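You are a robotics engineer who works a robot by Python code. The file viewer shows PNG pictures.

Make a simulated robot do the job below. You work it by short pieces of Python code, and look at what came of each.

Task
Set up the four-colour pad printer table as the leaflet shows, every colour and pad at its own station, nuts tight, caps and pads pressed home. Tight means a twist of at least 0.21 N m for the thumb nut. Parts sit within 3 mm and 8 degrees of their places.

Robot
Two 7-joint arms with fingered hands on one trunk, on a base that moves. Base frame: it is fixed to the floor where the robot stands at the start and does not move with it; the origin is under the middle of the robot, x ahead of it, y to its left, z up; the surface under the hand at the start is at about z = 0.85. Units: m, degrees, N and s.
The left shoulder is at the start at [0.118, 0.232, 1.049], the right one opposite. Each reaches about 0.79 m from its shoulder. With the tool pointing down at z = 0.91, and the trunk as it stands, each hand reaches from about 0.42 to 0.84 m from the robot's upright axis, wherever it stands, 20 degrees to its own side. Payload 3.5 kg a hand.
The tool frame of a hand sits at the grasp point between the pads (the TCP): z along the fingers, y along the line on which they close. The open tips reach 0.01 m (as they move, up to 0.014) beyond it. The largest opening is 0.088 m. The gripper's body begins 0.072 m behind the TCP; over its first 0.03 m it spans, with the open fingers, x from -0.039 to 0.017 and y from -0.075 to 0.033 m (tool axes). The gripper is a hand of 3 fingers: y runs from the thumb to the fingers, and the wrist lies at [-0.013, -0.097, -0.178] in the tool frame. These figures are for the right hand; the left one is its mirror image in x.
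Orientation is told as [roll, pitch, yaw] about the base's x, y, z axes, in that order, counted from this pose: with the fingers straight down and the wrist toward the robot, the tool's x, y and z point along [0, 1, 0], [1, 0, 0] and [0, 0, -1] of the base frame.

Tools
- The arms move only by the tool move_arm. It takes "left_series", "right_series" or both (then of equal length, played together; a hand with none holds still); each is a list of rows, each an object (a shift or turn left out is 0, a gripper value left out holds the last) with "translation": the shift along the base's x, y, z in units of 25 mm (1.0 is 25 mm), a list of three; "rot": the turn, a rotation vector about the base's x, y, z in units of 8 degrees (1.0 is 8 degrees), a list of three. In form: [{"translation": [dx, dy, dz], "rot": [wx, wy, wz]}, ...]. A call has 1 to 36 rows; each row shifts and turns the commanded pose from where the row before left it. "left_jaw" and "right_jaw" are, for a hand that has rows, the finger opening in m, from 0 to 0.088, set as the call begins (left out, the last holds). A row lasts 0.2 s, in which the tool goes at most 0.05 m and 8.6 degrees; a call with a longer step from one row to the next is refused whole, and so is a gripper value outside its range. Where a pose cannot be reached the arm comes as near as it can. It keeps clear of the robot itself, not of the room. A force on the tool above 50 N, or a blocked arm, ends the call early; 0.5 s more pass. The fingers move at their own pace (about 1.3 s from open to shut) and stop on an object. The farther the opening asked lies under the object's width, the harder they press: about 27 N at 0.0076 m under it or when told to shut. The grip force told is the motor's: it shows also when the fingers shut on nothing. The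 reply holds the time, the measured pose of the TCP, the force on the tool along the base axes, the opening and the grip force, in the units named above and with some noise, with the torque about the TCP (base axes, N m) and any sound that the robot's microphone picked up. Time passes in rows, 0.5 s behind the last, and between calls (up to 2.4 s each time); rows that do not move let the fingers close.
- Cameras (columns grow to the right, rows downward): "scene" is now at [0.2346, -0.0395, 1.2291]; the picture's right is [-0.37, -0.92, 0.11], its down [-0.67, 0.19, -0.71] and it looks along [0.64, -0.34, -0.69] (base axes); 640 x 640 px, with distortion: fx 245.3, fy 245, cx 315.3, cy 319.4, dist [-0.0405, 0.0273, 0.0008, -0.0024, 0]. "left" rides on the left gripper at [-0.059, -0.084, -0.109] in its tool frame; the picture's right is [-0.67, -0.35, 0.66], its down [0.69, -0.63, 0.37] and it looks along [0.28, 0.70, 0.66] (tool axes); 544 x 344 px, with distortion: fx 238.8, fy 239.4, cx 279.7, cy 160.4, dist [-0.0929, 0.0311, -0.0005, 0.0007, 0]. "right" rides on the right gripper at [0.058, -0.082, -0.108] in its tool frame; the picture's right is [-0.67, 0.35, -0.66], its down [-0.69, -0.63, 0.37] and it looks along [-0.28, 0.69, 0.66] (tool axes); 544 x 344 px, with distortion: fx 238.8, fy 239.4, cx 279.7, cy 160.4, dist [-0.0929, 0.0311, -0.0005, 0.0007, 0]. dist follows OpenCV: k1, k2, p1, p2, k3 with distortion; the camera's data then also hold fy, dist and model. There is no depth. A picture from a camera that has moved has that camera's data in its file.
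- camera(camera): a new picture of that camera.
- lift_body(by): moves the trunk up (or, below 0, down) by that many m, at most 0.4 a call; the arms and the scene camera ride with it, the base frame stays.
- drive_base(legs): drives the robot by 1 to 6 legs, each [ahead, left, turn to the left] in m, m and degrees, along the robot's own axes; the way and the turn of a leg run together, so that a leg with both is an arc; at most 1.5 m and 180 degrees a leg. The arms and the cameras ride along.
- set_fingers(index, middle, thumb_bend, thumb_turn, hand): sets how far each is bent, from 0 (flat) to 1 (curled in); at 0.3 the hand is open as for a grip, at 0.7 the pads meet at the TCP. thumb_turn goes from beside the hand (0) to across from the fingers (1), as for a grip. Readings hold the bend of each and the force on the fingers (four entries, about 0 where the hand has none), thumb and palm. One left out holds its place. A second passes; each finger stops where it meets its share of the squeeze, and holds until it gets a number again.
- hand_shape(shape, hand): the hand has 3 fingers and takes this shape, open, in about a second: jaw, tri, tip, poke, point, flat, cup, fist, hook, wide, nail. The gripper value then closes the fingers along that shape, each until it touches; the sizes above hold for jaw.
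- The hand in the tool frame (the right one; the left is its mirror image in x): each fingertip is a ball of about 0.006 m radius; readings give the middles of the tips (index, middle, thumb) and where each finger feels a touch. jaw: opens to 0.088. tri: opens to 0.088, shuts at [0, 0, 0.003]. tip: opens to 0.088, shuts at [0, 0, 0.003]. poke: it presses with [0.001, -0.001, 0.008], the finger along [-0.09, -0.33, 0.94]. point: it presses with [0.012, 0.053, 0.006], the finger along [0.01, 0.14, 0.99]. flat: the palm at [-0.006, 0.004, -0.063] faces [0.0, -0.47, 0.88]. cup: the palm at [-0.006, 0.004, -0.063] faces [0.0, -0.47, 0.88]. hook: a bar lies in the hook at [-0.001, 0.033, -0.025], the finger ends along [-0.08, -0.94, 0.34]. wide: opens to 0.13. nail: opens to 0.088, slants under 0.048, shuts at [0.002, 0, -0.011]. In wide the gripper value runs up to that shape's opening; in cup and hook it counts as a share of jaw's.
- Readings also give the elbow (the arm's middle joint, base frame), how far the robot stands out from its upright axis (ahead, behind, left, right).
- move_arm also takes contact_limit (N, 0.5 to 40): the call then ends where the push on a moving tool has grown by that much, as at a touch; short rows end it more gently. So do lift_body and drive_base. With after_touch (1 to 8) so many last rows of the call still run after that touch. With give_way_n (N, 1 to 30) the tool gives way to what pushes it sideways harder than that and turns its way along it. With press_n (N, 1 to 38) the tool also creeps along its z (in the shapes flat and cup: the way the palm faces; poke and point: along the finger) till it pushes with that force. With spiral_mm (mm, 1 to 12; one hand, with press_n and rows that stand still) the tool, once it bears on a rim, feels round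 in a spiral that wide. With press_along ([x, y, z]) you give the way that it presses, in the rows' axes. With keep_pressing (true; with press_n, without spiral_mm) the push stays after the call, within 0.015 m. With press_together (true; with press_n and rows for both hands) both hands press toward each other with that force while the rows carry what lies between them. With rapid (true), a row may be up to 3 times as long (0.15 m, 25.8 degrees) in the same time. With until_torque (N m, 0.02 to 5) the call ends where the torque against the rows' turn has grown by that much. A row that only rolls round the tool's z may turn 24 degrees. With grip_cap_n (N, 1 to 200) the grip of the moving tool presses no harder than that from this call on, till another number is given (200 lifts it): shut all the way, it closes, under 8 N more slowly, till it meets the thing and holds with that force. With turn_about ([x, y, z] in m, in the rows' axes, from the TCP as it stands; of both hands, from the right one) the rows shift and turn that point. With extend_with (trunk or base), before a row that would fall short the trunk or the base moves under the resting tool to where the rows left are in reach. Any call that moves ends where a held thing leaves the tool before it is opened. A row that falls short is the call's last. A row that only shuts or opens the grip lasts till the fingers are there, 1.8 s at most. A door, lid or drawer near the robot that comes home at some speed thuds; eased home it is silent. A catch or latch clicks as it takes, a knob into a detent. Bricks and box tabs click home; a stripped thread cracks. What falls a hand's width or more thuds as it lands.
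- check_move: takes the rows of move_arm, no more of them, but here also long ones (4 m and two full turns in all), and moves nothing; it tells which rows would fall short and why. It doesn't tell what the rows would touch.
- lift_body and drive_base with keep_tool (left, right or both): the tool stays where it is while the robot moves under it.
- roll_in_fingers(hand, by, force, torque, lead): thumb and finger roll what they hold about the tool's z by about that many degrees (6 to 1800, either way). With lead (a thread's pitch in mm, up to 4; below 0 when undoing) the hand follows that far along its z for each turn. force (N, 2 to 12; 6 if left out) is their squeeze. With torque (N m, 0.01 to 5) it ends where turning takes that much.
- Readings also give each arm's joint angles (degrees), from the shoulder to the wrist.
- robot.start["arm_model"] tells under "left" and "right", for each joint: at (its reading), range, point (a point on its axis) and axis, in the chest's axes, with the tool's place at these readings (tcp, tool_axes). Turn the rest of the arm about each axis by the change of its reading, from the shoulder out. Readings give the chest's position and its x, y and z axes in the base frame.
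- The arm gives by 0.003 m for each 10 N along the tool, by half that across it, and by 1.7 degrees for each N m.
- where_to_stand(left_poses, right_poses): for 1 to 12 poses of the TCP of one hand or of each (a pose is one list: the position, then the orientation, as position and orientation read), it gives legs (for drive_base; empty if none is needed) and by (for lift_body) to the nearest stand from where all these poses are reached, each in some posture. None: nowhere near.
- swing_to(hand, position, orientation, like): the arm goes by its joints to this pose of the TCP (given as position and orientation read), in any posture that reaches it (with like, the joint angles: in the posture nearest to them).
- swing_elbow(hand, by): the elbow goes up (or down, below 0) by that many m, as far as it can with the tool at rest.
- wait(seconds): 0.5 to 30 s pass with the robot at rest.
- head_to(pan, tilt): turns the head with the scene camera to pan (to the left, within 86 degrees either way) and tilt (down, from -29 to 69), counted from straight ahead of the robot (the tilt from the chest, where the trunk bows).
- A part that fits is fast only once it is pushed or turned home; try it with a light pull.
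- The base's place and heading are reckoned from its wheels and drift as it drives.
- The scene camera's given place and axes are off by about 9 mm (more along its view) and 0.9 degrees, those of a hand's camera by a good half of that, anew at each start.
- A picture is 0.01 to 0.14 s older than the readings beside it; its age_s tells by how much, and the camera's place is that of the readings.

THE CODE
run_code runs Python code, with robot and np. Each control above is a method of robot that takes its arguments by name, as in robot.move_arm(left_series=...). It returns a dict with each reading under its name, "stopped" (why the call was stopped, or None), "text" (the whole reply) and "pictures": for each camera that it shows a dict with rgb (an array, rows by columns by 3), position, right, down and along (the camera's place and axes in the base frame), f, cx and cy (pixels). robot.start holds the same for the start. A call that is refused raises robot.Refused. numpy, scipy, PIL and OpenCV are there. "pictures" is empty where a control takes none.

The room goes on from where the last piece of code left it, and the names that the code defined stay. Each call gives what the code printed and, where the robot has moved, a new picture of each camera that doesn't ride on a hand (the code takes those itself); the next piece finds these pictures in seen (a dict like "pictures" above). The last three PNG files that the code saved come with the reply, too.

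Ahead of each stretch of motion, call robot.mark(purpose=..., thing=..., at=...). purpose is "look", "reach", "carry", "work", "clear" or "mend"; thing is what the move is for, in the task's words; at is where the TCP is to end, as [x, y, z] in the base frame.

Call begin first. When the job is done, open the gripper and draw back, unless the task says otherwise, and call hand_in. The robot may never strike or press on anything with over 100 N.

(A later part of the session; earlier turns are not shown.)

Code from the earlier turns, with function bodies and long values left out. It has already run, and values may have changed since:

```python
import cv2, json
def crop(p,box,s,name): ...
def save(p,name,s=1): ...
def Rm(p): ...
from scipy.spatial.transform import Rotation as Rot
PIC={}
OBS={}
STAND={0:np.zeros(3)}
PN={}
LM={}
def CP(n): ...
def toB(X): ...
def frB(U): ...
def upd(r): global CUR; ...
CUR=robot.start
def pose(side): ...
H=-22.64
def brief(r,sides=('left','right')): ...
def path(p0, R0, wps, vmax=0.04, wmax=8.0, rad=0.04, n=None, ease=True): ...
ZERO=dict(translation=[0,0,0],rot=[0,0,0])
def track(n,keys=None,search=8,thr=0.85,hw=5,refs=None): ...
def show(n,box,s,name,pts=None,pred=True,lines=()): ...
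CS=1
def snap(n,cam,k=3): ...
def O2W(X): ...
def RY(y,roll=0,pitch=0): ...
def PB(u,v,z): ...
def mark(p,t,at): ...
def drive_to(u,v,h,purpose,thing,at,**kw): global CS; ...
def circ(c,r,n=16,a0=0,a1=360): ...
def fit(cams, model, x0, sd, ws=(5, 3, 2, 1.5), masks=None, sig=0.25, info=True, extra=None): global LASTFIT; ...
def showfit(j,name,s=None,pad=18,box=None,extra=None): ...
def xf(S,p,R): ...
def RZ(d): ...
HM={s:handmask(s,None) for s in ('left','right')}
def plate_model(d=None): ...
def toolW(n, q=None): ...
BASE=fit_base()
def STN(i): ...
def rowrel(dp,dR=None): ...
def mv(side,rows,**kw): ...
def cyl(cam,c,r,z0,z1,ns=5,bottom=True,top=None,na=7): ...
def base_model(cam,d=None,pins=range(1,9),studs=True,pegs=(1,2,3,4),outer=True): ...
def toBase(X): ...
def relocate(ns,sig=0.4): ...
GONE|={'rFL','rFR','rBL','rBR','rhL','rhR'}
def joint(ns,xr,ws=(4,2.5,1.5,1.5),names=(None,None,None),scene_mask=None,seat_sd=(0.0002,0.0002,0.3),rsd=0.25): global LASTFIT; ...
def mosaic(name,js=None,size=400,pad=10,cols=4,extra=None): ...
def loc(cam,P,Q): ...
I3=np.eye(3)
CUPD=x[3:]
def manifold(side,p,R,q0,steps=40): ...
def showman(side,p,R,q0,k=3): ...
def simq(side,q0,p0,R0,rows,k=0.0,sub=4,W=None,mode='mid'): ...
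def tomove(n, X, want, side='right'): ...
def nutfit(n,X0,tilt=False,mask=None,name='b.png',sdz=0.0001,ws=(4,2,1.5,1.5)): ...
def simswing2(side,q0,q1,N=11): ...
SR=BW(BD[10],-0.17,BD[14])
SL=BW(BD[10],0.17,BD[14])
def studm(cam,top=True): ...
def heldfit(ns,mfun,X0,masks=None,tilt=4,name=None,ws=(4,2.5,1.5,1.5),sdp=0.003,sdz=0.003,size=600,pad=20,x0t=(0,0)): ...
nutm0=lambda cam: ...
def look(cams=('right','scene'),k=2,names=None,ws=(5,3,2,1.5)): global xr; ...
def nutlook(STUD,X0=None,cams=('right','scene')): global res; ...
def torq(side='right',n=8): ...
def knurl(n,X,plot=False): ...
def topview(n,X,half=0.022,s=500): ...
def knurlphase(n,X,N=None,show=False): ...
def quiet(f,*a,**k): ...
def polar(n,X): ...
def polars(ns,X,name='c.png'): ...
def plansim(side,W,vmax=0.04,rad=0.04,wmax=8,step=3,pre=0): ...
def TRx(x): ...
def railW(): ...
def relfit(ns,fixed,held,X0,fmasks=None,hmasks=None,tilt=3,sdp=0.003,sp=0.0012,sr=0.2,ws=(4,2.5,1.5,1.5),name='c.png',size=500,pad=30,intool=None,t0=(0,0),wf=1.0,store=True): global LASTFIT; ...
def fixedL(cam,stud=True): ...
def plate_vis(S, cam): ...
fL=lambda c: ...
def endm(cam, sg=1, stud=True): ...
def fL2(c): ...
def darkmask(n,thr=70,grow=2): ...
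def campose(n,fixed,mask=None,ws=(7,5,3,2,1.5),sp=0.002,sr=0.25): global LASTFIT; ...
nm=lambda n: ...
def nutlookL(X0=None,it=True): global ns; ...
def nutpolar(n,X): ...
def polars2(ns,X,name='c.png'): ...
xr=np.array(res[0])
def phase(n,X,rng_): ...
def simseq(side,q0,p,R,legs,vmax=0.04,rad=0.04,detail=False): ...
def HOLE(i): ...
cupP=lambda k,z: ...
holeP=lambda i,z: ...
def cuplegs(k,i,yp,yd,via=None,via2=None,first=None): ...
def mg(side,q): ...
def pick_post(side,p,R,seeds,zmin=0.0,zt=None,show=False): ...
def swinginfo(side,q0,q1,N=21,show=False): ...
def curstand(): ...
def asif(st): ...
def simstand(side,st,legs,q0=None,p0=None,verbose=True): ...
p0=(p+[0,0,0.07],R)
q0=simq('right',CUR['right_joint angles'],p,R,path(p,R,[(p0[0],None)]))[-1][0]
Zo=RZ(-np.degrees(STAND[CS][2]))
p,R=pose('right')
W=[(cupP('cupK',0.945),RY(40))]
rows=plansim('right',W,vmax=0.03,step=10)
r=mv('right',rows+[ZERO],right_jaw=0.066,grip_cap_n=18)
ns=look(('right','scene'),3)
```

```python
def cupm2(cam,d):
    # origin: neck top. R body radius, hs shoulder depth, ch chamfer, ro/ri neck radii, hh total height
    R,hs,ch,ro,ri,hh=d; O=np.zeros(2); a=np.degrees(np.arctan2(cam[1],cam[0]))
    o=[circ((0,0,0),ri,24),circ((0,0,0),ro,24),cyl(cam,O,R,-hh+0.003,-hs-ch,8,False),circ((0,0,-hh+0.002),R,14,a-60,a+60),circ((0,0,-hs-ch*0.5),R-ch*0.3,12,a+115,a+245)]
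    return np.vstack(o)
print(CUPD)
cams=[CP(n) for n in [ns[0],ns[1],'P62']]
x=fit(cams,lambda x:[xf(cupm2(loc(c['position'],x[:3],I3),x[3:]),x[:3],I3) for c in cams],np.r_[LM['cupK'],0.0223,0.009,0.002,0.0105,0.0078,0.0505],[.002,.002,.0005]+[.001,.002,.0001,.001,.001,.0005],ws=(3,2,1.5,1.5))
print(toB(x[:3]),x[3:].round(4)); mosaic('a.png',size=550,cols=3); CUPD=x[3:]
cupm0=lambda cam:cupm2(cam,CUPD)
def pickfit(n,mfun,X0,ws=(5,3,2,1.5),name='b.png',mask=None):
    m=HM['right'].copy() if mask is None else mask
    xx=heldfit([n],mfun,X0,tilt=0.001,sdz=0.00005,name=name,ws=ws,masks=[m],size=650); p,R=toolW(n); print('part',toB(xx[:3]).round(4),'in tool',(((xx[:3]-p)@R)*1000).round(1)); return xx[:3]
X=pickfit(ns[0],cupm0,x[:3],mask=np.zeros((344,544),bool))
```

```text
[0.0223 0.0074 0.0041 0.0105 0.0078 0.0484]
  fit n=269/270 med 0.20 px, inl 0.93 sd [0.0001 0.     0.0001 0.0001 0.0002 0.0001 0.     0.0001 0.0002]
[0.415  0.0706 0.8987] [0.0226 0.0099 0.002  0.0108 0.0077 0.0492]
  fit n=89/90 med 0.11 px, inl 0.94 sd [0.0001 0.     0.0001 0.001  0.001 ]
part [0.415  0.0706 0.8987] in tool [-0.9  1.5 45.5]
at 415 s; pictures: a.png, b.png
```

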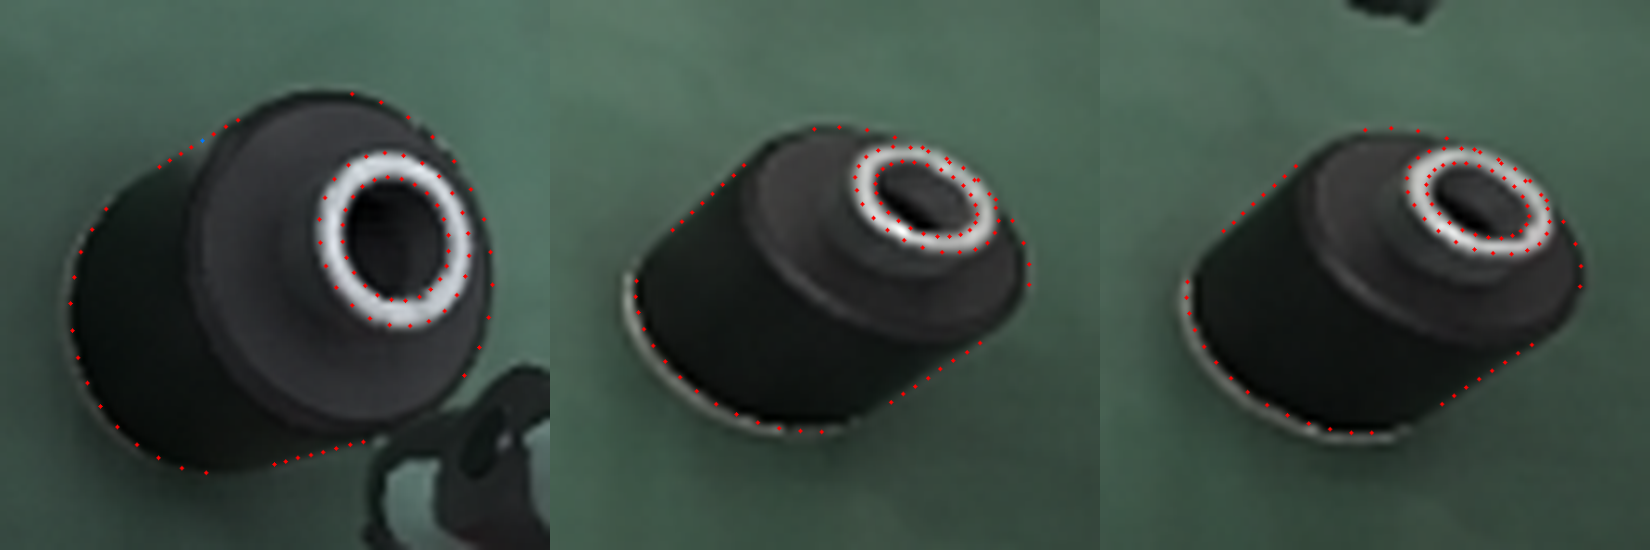

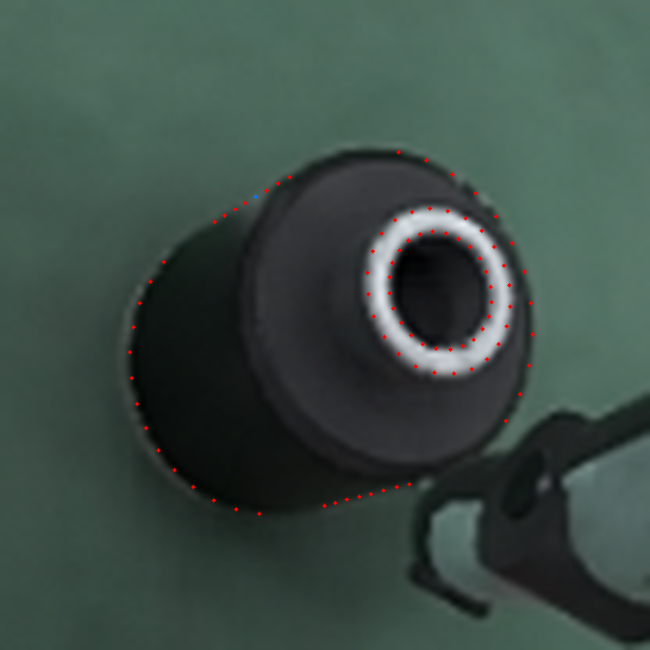

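```python
X=pickfit(ns[0],cupm0,np.r_[X[:2],0.8998],mask=np.zeros((344,544),bool),name=None)
def grabcup(n,X,thing):
    d=tomove(n,X,[0,0,-0.016]); p,R=pose('right'); mark('reach',thing,p+d)
    r=upd(robot.move_arm(right_series=path(p,R,[(p+d*[1,1,0.4],None),(p+d,None)],vmax=0.02,rad=0.015)))
    r=mv('right',[ZERO]*5,right_jaw=0.03); print(r['right_fingertips'],r['right_touch']); return r
r=grabcup(ns[0],X,'black cup')
snap('G1','right',2); save(PIC['G1']['p'],'a.png',2.5)
if 0.034<r['right_width']<0.048 and r['right_finger_force']>8:
    p,R=pose('right'); tgt=holeP(4,0.8907+0.034+0.012); mark('carry','black cup',holeP(4,0.909))
    W=[(p+[0,0,0.085],None),(tgt+[0,0,0.035],RY(35)),(tgt,RY(35))]
    rows=plansim('right',W,vmax=0.035,rad=0.03,step=20); r=mv('right',rows+[ZERO]*2)
    ns=look(('right','scene'),3); save(PIC[ns[0]]['p'],'b.png',2.5); crop(PIC[ns[1]]['p'],(260,190,480,370),5,'c.png')
```

```text
fit n=89/90 med 0.12 px, inl 0.96 sd [0.0001 0.     0.0001 0.001  0.001 ]
part [0.4144 0.0705 0.8998] in tool [-0.5  0.9 44.4]
t 417.7 stopped: None
R pos [0.4108, -0.1013, 0.8845] B [0.4181 0.0646 0.8845] ori [0.1, 0.2, 16.1] F [1.1, 1.1, 0.3] T [-0.02, 0.02, 0.02] w 0.0361 grip 18.4
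   q [88.5, 95.5, -72.0, 130.8, 104.6, -50.1, 23.7] elbow [0.0491, -0.225, 1.1115] ff [9.4, 7.2, 0.1, 0.0, 16.7, 0.0]
  >> right joints allow a turn about the tool's z of: [90.0, -80.0]
[[0.0083, 0.0266, 0.0036], [-0.0074, 0.024, 0.003], [-0.0004, -0.0239, 0.0022]] [[0.0086, 0.023, 0.0031], [-0.0059, 0.0201, 0.0028], [-0.0003, -0.0205, 0.0017]]
13 every row is in reach
   [ 90.  96. -71. 131. 108. -52.  24.] elb [ 0.133 -0.189  1.115] tcp [0.418 0.065 0.898]
   [114.  45. -78. 109.  94. -72.  74.] elb [ 0.342 -0.019  1.128] tcp [0.498 0.321 0.937]
t 421.6 stopped: None
R pos [0.5821, 0.104, 0.9363] B [0.4972 0.3201 0.9363] ori [-0.2, -0.2, 11.4] F [-0.5, 0.4, -0.9] T [0.03, -0.01, 0.01] w 0.0355 grip 18.0
   q [115.2, 45.1, -78.3, 110.2, 94.2, -71.7, 74.1] elbow [0.3061, -0.1465, 1.1302] ff [10.4, 6.1, 0.0, 0.0, 16.9, 0.1]
  >> right joints allow a turn about the tool's z of: [100.0, -110.0]
at 422 s; pictures: scene, a.png, b.png, c.png
```

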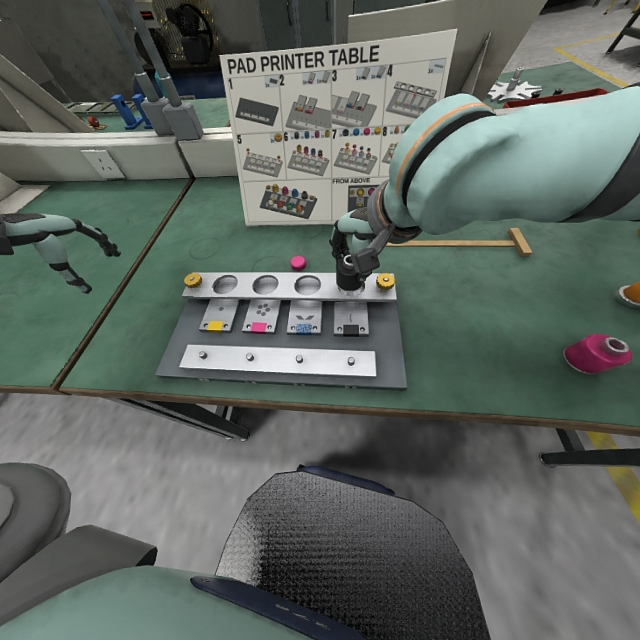

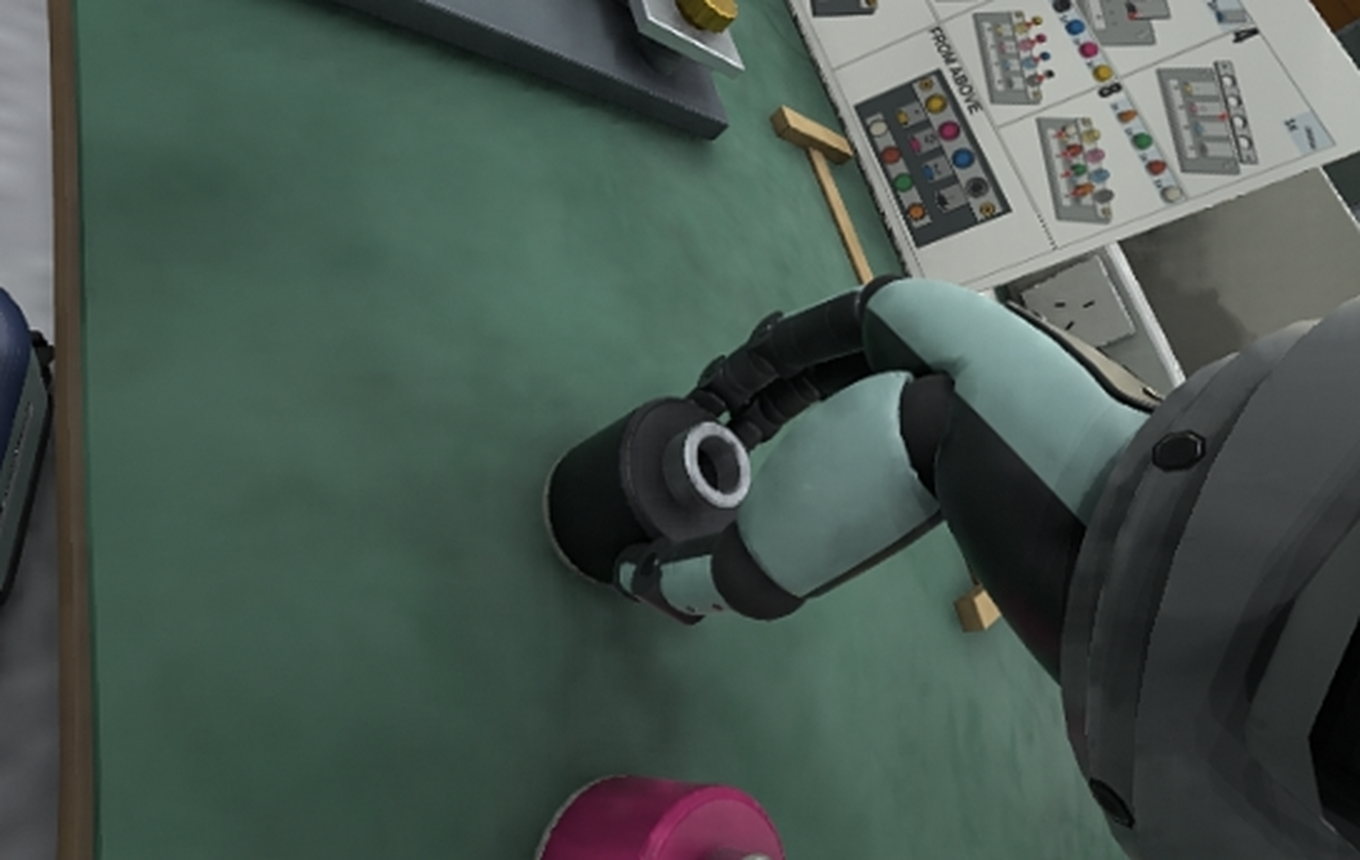

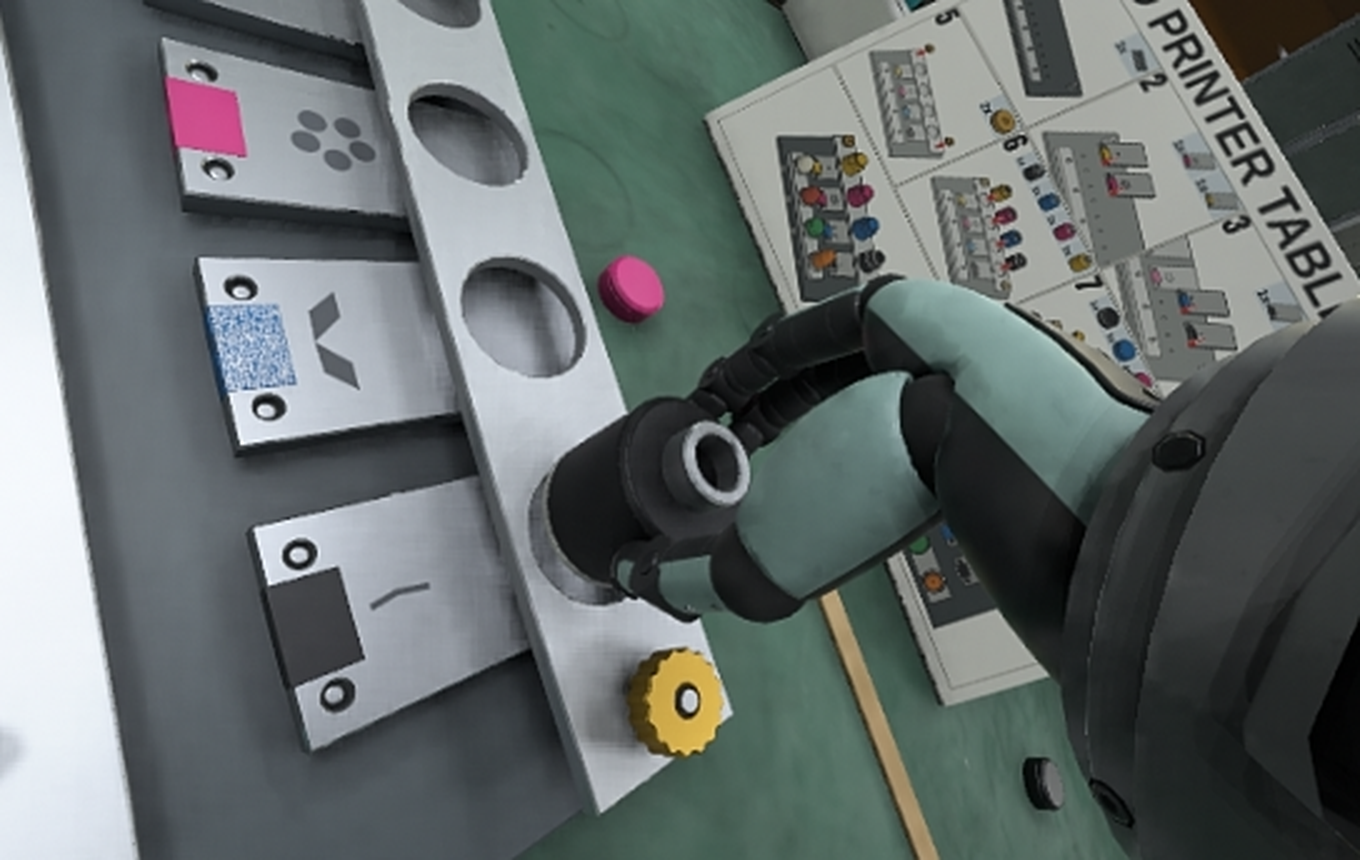

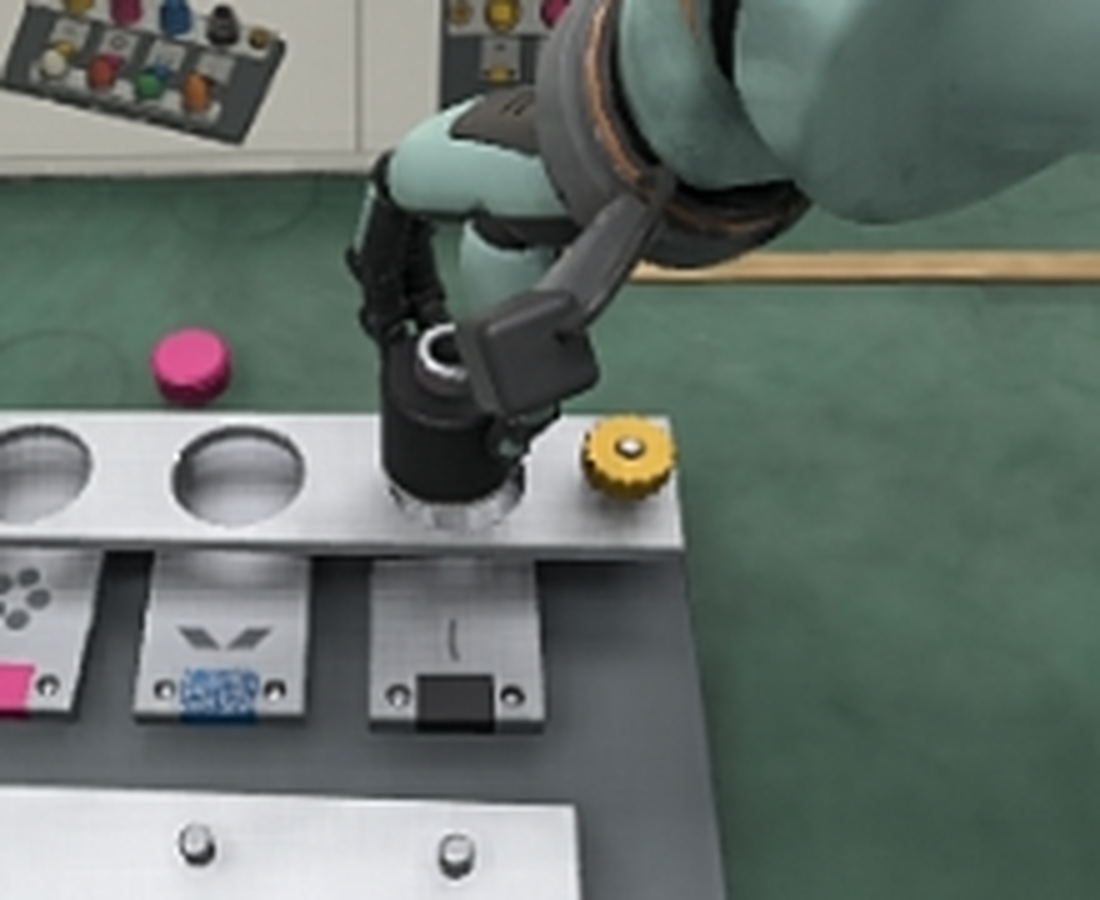

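```python
xr=np.array([*frB((0.4923,0.4430,0.8906)),0,0.05,-0.2])
PL={1:(0.2,0.3,-0.75),2:(0.06,-0.33,-1.2),3:(0.05,0.0,1.28),4:(0.15,-0.4,1.0)}
OCC={}   # name: (centre xy world, radius, z0, z1) of things that stand on the table
OCC['nL']=(SL[:2],0.016,0.891,0.907); OCC['nR']=(SR[:2],0.016,0.891,0.907)
def hidden(S,cam,occ):
    X=S[:,:3]; h=np.zeros(len(X),bool)
    for c,rad,z0,z1 in occ:
        for z in np.linspace(z0,z1,max(2,int((z1-z0)/0.004)+1)):
            t=(z-X[:,2])/(cam[2]-X[:,2]); Y=X[:,:2]+(cam[:2]-X[:,:2])*t[:,None]; h|=(t>-0.004)&(np.linalg.norm(Y-c,axis=1)<rad)
    return h
def statm(cam,extra=(),pegs=None):
    pb=np.r_[BASE[:2],0]; Rb=RZ(BASE[3]); pm=plate_model()
    pl=xf(np.vstack([xf(pm,np.array([PL[i][0]/1000,STN(i)+PL[i][1]/1000,0.875]),RZ(PL[i][2])) for i in range(1,5)]),pb,Rb)
    bm=xf(base_model(toBase(cam),pins=[],studs=False,outer=False,pegs=[i for i in range(1,5) if 'pad%d'%i not in OCC]),pb,Rb)
    S=np.vstack([railW(),plate_vis(pl,cam),bm]); return S[~hidden(S,cam,list(OCC.values())+list(extra))]
def statpose(n,extra=(),name=None,ws=(6,4,2.5,1.5,1.5)):
    campose(n,lambda c:statm(c,extra),None,ws=ws)
    if name: showfit(0,name,**(dict(s=3,box=(0,0,544,344)) if PIC[n]['cam']!='scene' else dict(s=4,box=(130,200,450,420))))
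TM=np.zeros((344,544),np.uint8); cv2.fillPoly(TM,[np.array([(243,222),(252,216),(270,214),(292,208),(296,200),(300,178),(286,166),(276,160),(290,140),(340,140),(340,260),(240,260)])],1); TM=TM>0
CM=np.zeros((344,544),np.uint8); cv2.fillPoly(CM,[np.array([(243,222),(252,215),(270,213),(292,207),(300,200),(330,200),(330,260),(240,260)])],1); CM=CM>0
def intoolfit(n,mfun,t0,sd,mask,tilt=2.0,name='c.png',ws=(5,3,2,1.5),size=700,pad=16,tl0=(0,0)):
    p,R=toolW(n); c=CP(n); F=np.array([[0,1,0],[1,0,0],[0,0,-1.]])   # part axes when it hangs straight
    TR=lambda x:(p+R@x[:3],R@Rot.from_euler('xy',x[3:5],degrees=True).as_matrix()@F)
    x=fit([c],lambda x:xf(mfun(loc(c['position'],*TR(x))),*TR(x)),np.r_[t0,tl0],list(sd)+[tilt]*2,ws=ws,masks=[mask])
    if name: mosaic(name,size=size,pad=pad)
    P,Q=TR(x); print('in tool',(x[:3]*1000).round(2),'tilt',x[3:].round(2),'world tilt',np.degrees(Q[:2,2]).round(2)); return x,P,Q
p,R=toolW('G1'); xg,P,Q=intoolfit('G1',cupm0,[0,0,p[2]-0.8998],[.003,.003,.0001],CM,name='a.png')
p,R=toolW(ns[0]); ex=[(p[:2],0.026,p[2]-0.036,p[2]+0.02)]
statpose(ns[0],ex,'b.png')
xc,P,Q=intoolfit(ns[0],cupm0,xg[:3],[.003,.003,.0003],CM)
bot=P+Q@[0,0,-0.050]; print('bottom off hole',(bot-HOLE(4))*1000)
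```

```text
fit n=77/90 med 0.22 px, inl 0.88 sd [0.0001 0.0002 0.0002 0.1676 0.1933]
in tool [  2.51   0.27 -17.17] tilt [-1.01 -0.46] world tilt [-0.97  0.11]
R64 corr [-0.    0.03 -2.15] [-0.   -0.09 -0.07] n 502 med 0.16
  fit n=76/90 med 0.20 px, inl 0.86 sd [0.0001 0.0002 0.0002 0.2038 0.1858]
in tool [  2.78   0.6  -17.01] tilt [-0.5  -0.79] world tilt [-1.08  0.82]
bottom off hole [ 0.4179  3.469  11.3802]
at 422 s; pictures: a.png, b.png, c.png
```

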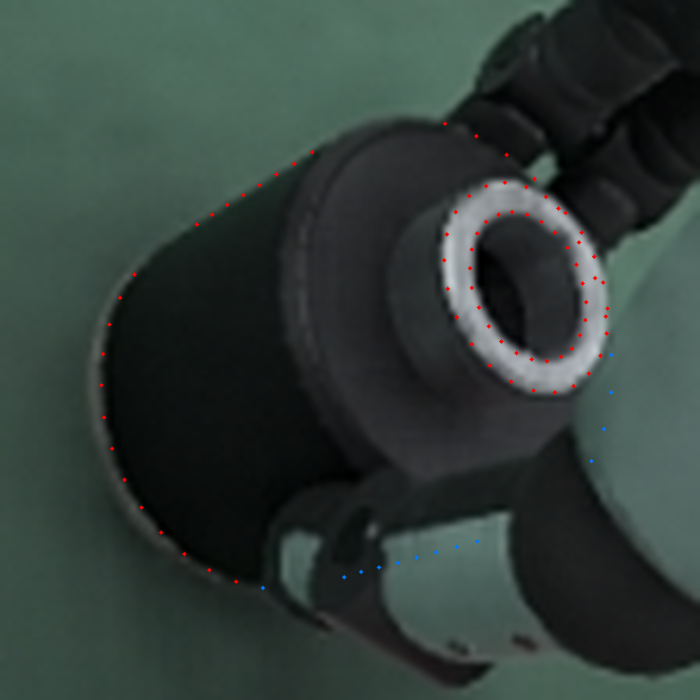

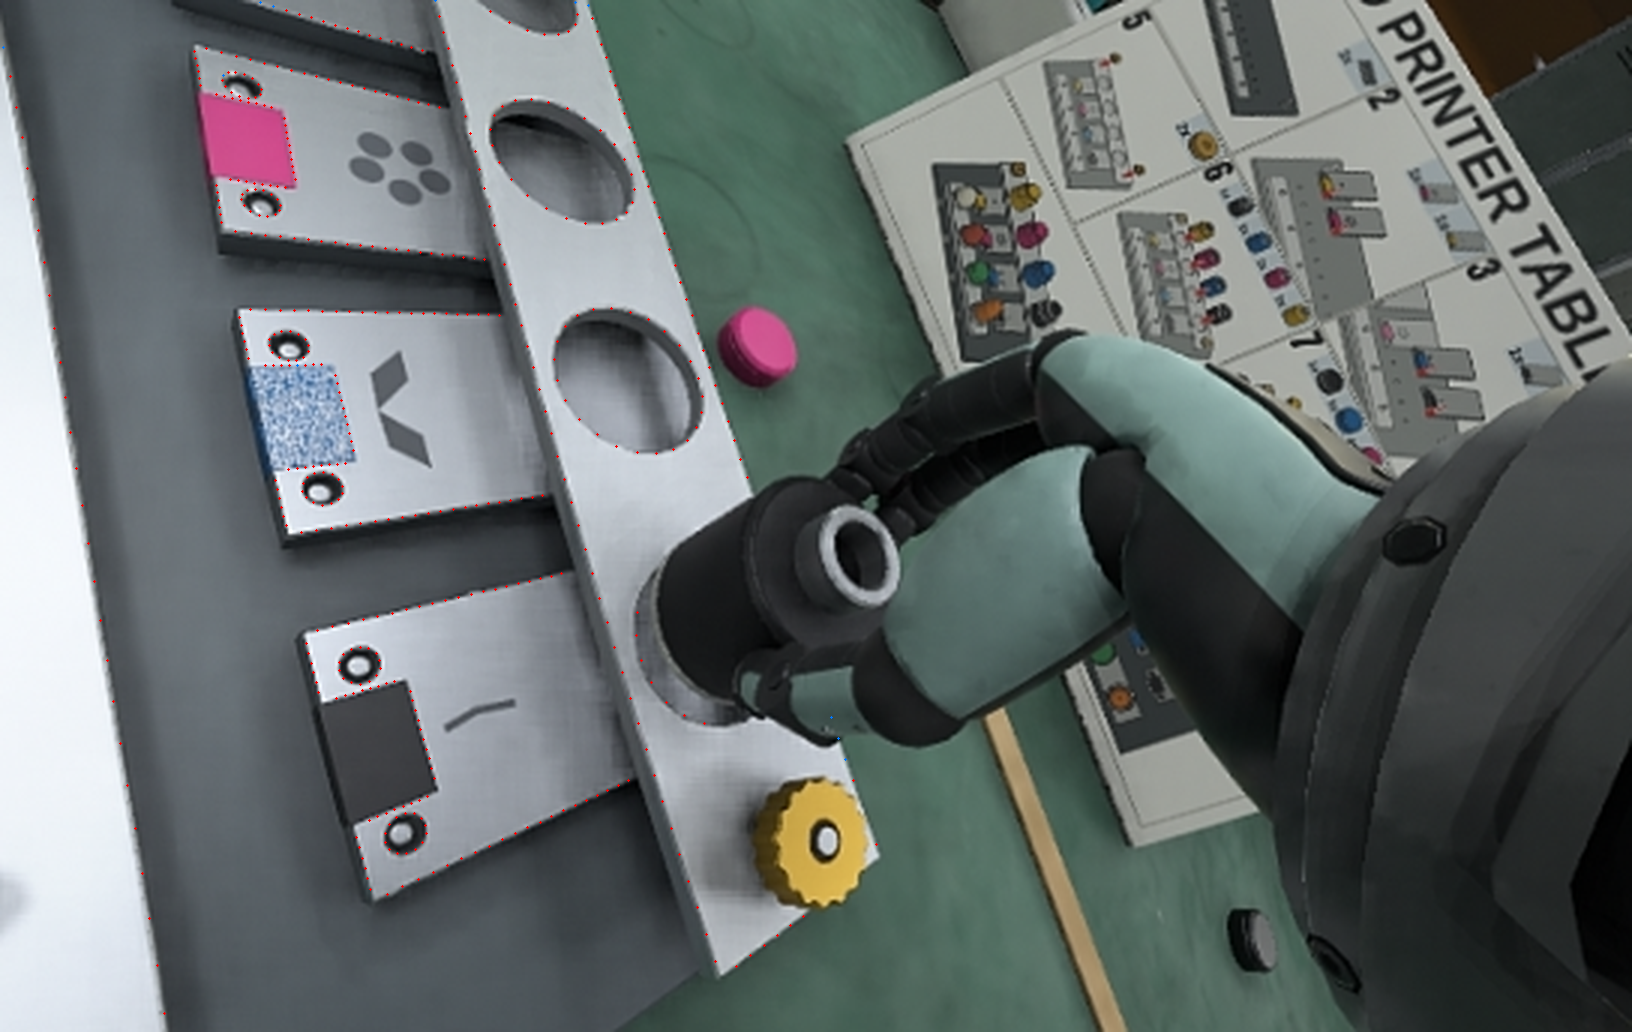

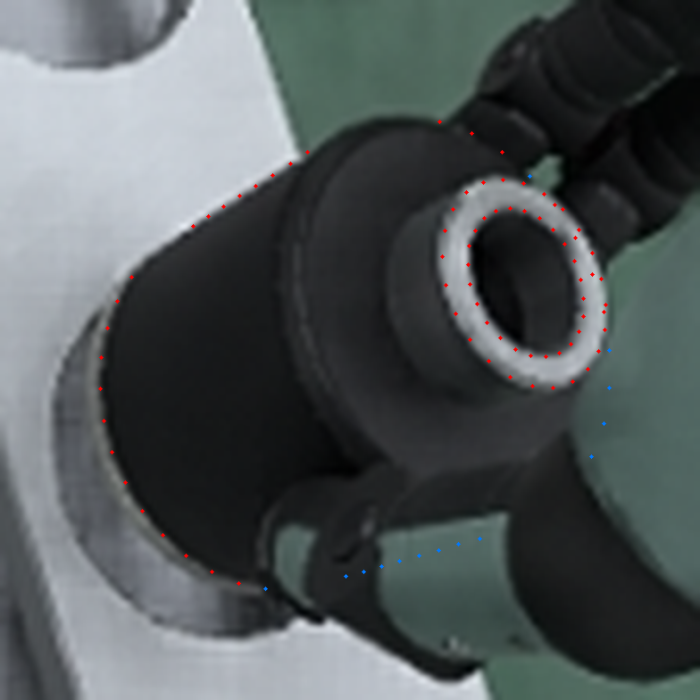

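```python
def cupmeasure(i,xc,name='c.png',both=False):
    global ns
    ns=look(('right','scene') if both else ('right',),2); p,R=toolW(ns[0]); ex=[(p[:2],0.027,p[2]-0.036,p[2]+0.02)]
    statpose(ns[0],ex)
    x,P,Q=intoolfit(ns[0],cupm0,xc[:3],[.002,.002,.0003],CM,name=name,tl0=xc[3:])
    bot=P+Q@[0,0,-0.050]; off=bot-HOLE(i); print('bottom off hole',(off*1000).round(2)); return x,off
def shift(side,d,vmax=0.008,zfirst=0.5,settle=1,**kw):
    p,R=pose(side); d=np.array(d); return mv(side,path(p,R,[(p+d*[1,1,zfirst],None),(p+d,None)],vmax=vmax,rad=0.004)+[ZERO]*settle,**kw)
off=bot-HOLE(4)
r=shift('right',Zo@(np.array([0,0,0.004])-off),vmax=0.005)
xc2,off=cupmeasure(4,xc)
```

```text
t 422.5 stopped: None
R pos [0.5823, 0.1024, 0.9295] B [0.498  0.3187 0.9295] ori [-0.2, -0.2, 11.4] F [0.7, 0.4, -1.6] T [-0.01, 0.01, -0.03] w 0.0355 grip 17.7
   q [114.2, 45.4, -78.6, 110.6, 92.9, -71.2, 74.1] elbow [0.3028, -0.1504, 1.13] ff [10.5, 6.0, 0.0, 0.0, 16.9, 0.0]
  >> right joints allow a turn about the tool's z of: [100.0, -110.0]
R65 corr [ 0.4   0.3  -0.24] [-0.   -0.05 -0.05] n 473 med 0.16
  fit n=76/90 med 0.19 px, inl 0.84 sd [0.0001 0.0002 0.0002 0.1883 0.1746]
in tool [  2.87   0.5  -17.1 ] tilt [-0.57 -0.98] world tilt [-1.22  1.  ]
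bottom off hole [0.11 0.01 4.13]
at 423 s; pictures: scene, c.png
```

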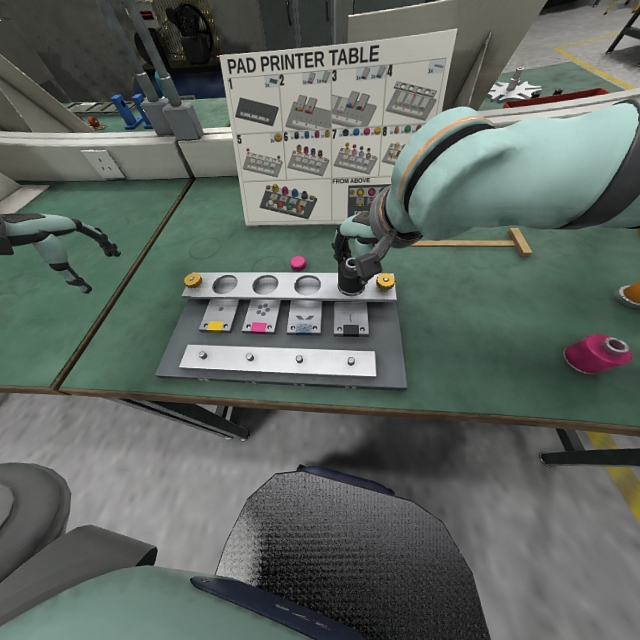

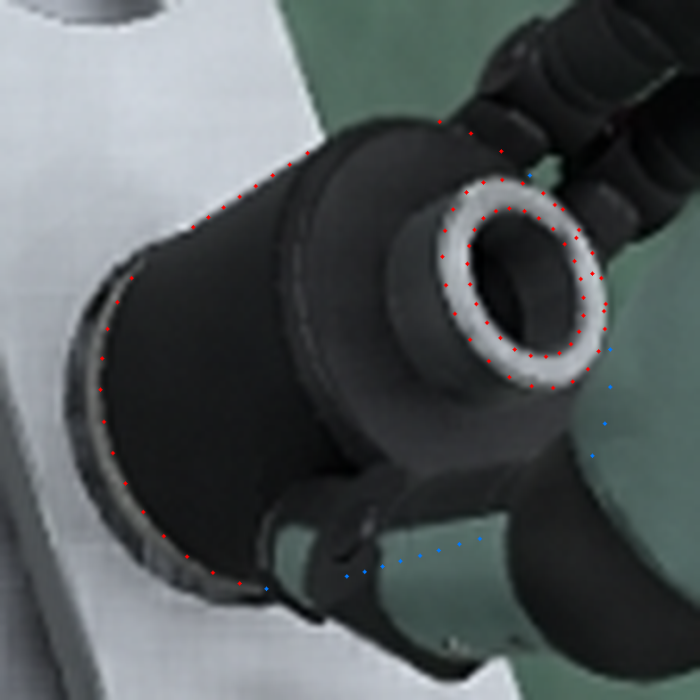

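```python
def lower(side,dz,step=0.0025,lim=5,d0=(0,0,0)):
    n=int(np.ceil(dz/step)); rows=[rowrel(np.array(d0)+[0,0,-dz/n])]+[rowrel([0,0,-dz/n])]*(n-1)
    return mv(side,rows,contact_limit=lim)
r=lower('right',0.0225)
xc2,off=cupmeasure(4,xc2)
```

```text
t 425.0 stopped: stopped in row 9 (right hand): the force on the tool changed by as much as was asked; the commanded pose now lies on the row's line, as far along as the tool got
R pos [0.5812, 0.1009, 0.9114] B [0.4976 0.3169 0.9114] ori [-0.3, -0.2, 11.4] F [1.0, 0.4, 1.1] T [-0.03, 0.01, 0.02] w 0.0356 grip 18.0
   q [112.1, 44.9, -79.4, 111.2, 89.8, -70.3, 74.9] elbow [0.3064, -0.1529, 1.1171] ff [10.2, 7.1, 0.1, 0.0, 16.6, 0.0]
  >> right joints allow a turn about the tool's z of: [100.0, -110.0]
  >> stopped in row 9 (right hand): the force on the tool changed by as much as was asked; the commanded pose now lies on the row's line, as far along as the tool got
R66 corr [ 1.46  0.51 -1.28] [-0.04 -0.11 -0.02] n 419 med 0.19
  fit n=68/90 med 0.46 px, inl 0.74 sd [0.0001 0.0002 0.0002 0.2937 0.2695]
in tool [  2.33   0.37 -17.19] tilt [-0.81  1.65] world tilt [-0.91 -1.58]
bottom off hole [ -0.33   1.1  -13.55]
at 425 s; pictures: scene, c.png
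```

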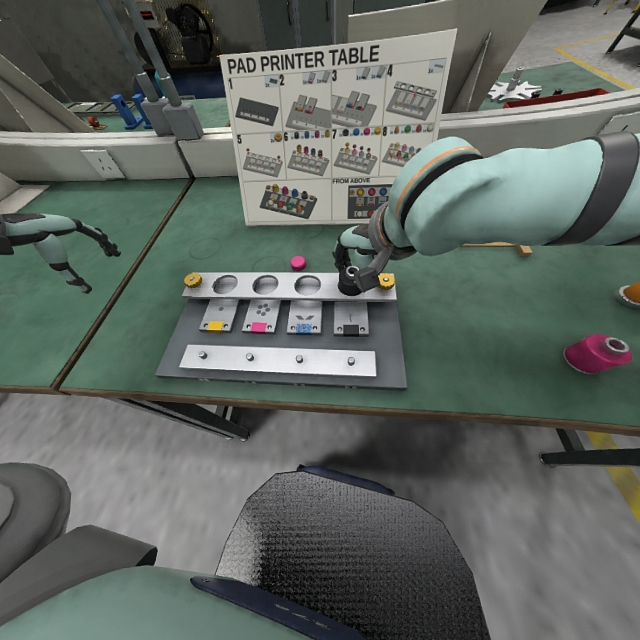

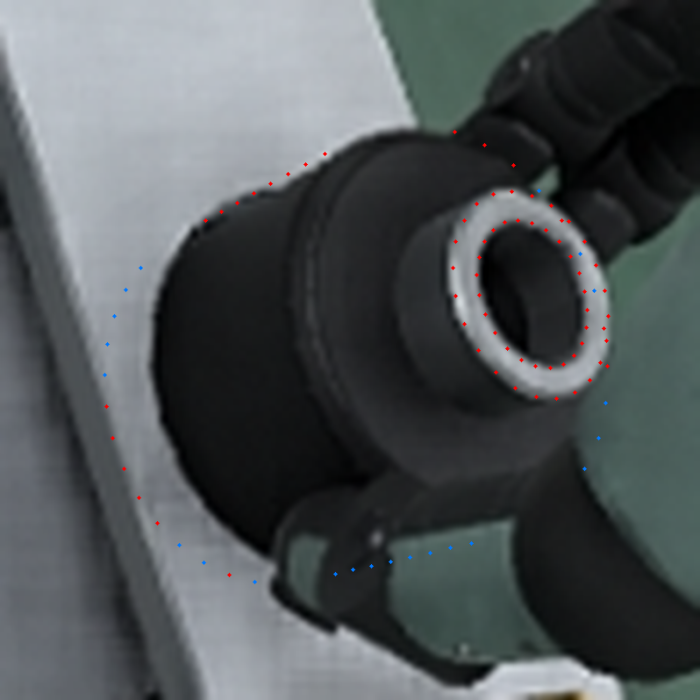

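```python
def release_to(thing,nextthing,W,at,w=0.066,lift=0.055,vmax=0.04,side='right',settle=1):
    p,R=pose(side); mark('clear',thing,p+[0,0,lift])
    upd(robot.move_arm(**{side+'_series':[ZERO],side+'_jaw':w}))
    p,R=pose(side); rows=plansim(side,[(p+[0,0,lift],None)]+W,vmax=vmax,rad=0.03,step=30)
    mark('reach',nextthing,at); return mv(side,rows+[ZERO]*settle)
OCC['cup4']=(HOLE(4)[:2],0.025,0.89,0.93)
r=release_to('black cup','magenta cup',[(PB(0.45,0.12,0.968),RY(33)),(cupP('cupM',0.945),RY(33))],cupP('cupM',0.884))
ns=look(('right','scene'),3); X=pickfit(ns[0],cupm0,np.r_[LM['cupM'][:2],0.9005],mask=np.zeros((344,544),bool))
statpose(ns[1])
def cupin(cam):
    R_,hs,ch,ro,ri,hh=CUPD; O=np.zeros(2); a=np.degrees(np.arctan2(cam[1],cam[0]))
    return np.vstack([circ((0,0,0),ri,24),circ((0,0,0),ro,24),cyl(cam,O,R_,-0.033,-hs-ch,6,False),circ((0,0,-hs-ch*0.5),R_-ch*0.3,12,a+115,a+245)])
xx=heldfit([ns[1]],cupin,HOLE(4)+[0,0,0.036],tilt=0.01,sdp=0.0004,name='a.png'); print('placed',(xx[:3]-HOLE(4))*1000,xx[2])
```

```text
12 every row is in reach
   [114.  45. -79. 111.  93. -71.  74.] elb [ 0.343 -0.023  1.123] tcp [0.499 0.316 0.926]
   [ 95. 114. -74. 128. 128. -56.   6.] elb [ 0.042 -0.184  1.142] tcp [ 0.387 -0.022  0.945]
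t 429.9 stopped: None
R pos [0.3488, -0.1668, 0.9456] B [ 0.3861 -0.0197  0.9456] ori [-0.2, 0.2, 9.6] F [0.2, 0.8, -0.7] T [0.01, -0.01, -0.01] w 0.0658 grip 0.0
   q [91.6, 114.1, -69.5, 128.3, 128.3, -55.7, 6.9] elbow [-0.0308, -0.1865, 1.1452] ff [0.1, 0.0, 0.0, 0.1, 0.1, 0.0]
  >> right joints allow a turn about the tool's z of: [100.0, -50.0]
  fit n=90/90 med 0.15 px, inl 0.92 sd [0.0001 0.     0.0001 0.001  0.001 ]
part [ 0.3885 -0.0158  0.9005] in tool [-3.4  1.  44.7]
P67 corr [ 0.11  0.18 -0.97] [-0.07  0.09 -0.09] n 802 med 0.15
  fit n=70/72 med 0.09 px, inl 0.96 sd [0.0004 0.0002 0.0005 0.01   0.01  ]
placed [ 0.118  -0.6203 35.3278] 0.9259278246835051
at 430 s; pictures: scene, b.png, a.png
```

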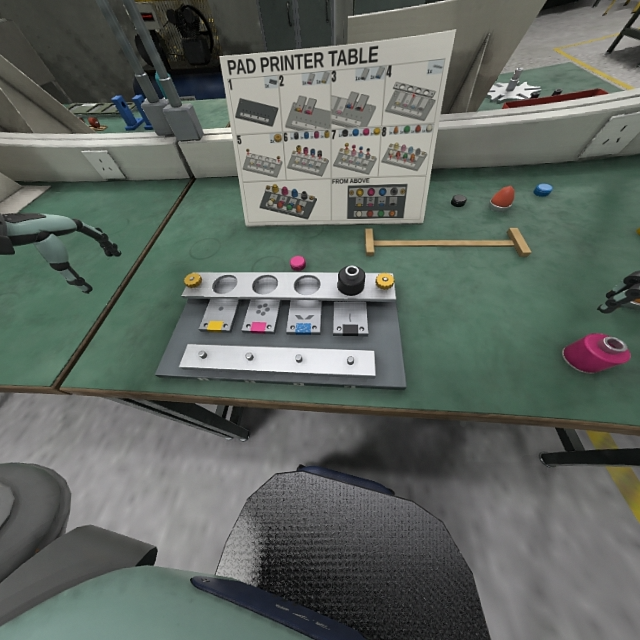

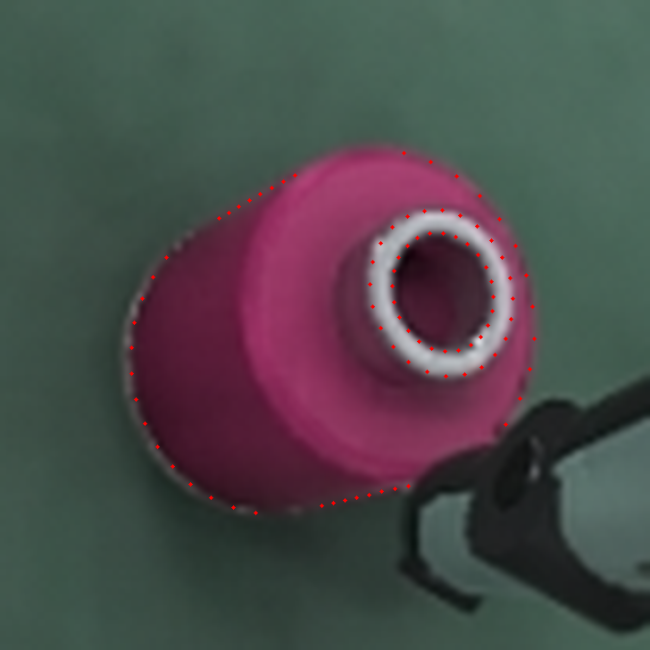

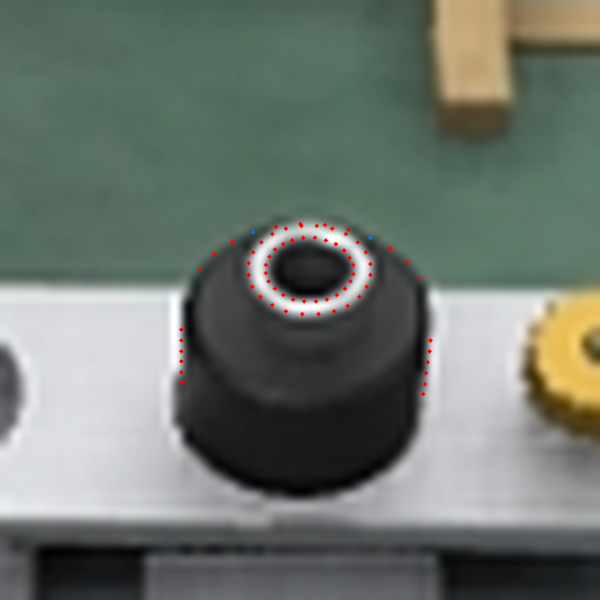

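```python
def carrycup(n,X,thing,i,yd,via):
    global ns
    r=grabcup(n,X,thing); g='G%d'%i+'c'; snap(g,'right',2)
    if not(0.032<r['right_width']<0.048 and r['right_finger_force']>8): print('GRIP?'); return
    p,R=toolW(g); xg,P,Q=intoolfit(g,cupm0,[0,0,p[2]-0.9003],[.003,.003,.0001],CM,name='a.png')
    p,R=pose('right'); Rd=RY(yd); tgt=holeP(i,0.8907+0.0345+0.011)-Rd@np.r_[xg[:2],0]; mark('carry',thing,tgt-[0,0,0.026])
    W=[(np.r_[p[:2],0.985],None)]+via+[(np.r_[tgt[:2],0.985],Rd),(tgt,Rd)]
    rows=plansim('right',W,vmax=0.04,rad=0.035,step=30); r=mv('right',rows+[ZERO]*2)
    return cupmeasure(i,xg,both=True)
xc,off=carrycup(ns[0],X,'magenta cup',2,42,[(PB(0.46,0.15,0.985),RY(35))]); save(PIC[ns[0]]['p'],'b.png',2)
```

```text
t 433.0 stopped: None
R pos [0.3499, -0.1708, 0.8846] B [ 0.3887 -0.0229  0.8846] ori [-0.2, 0.1, 9.6] F [0.0, 0.0, -0.3] T [-0.02, 0.03, 0.0] w 0.0352 grip 17.7
   q [84.3, 111.8, -74.3, 129.5, 116.9, -43.8, 4.0] elbow [-0.0241, -0.1918, 1.1381] ff [9.3, 7.9, 0.1, 0.0, 16.5, 0.1]
  >> right joints allow a turn about the tool's z of: [100.0, -70.0]
[[0.0071, 0.0256, 0.0038], [-0.0073, 0.0242, 0.003], [-0.0001, -0.0252, 0.0036]] [[0.0071, 0.0233, 0.0044], [-0.0063, 0.0215, 0.0029], [0.0019, -0.0205, 0.0036]]
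  fit n=74/90 med 0.27 px, inl 0.77 sd [0.0001 0.0002 0.0002 0.2329 0.2029]
in tool [  1.26   1.95 -15.63] tilt [0.4  0.44] world tilt [ 0.51 -0.41]
18 every row is in reach
   [ 86. 113. -73. 129. 120. -47.   5.] elb [ 0.052 -0.188  1.136] tcp [ 0.389 -0.023  0.9  ]
   [119.  18. -76.  86.  96. -73.  69.] elb [0.372 0.117 1.115] tcp [0.5   0.471 0.936]
t 437.7 stopped: None
R pos [0.6433, 0.2405, 0.9356] B [0.5012 0.4696 0.9356] ori [0.3, 0.1, 18.0] F [0.8, -0.5, -2.1] T [0.0, 0.0, 0.01] w 0.035 grip 17.9
   q [120.9, 19.4, -77.8, 86.7, 96.4, -70.7, 69.7] elbow [0.3816, -0.0369, 1.1243] ff [10.4, 7.3, 0.1, 0.0, 15.5, 0.0]
  >> right joints allow a turn about the tool's z of: [30.0, -80.0]
R68 corr [ 0.9  -0.52 -2.08] [ 0.12  0.12 -0.04] n 402 med 0.19
  fit n=75/90 med 0.20 px, inl 0.89 sd [0.0001 0.0002 0.0002 0.2001 0.1792]
in tool [  2.33   0.6  -16.76] tilt [-0.38 -1.68] world tilt [-0.67  1.04]
bottom off hole [-0.91  0.03  9.07]
at 438 s; pictures: scene, a.png, c.png, b.png
```

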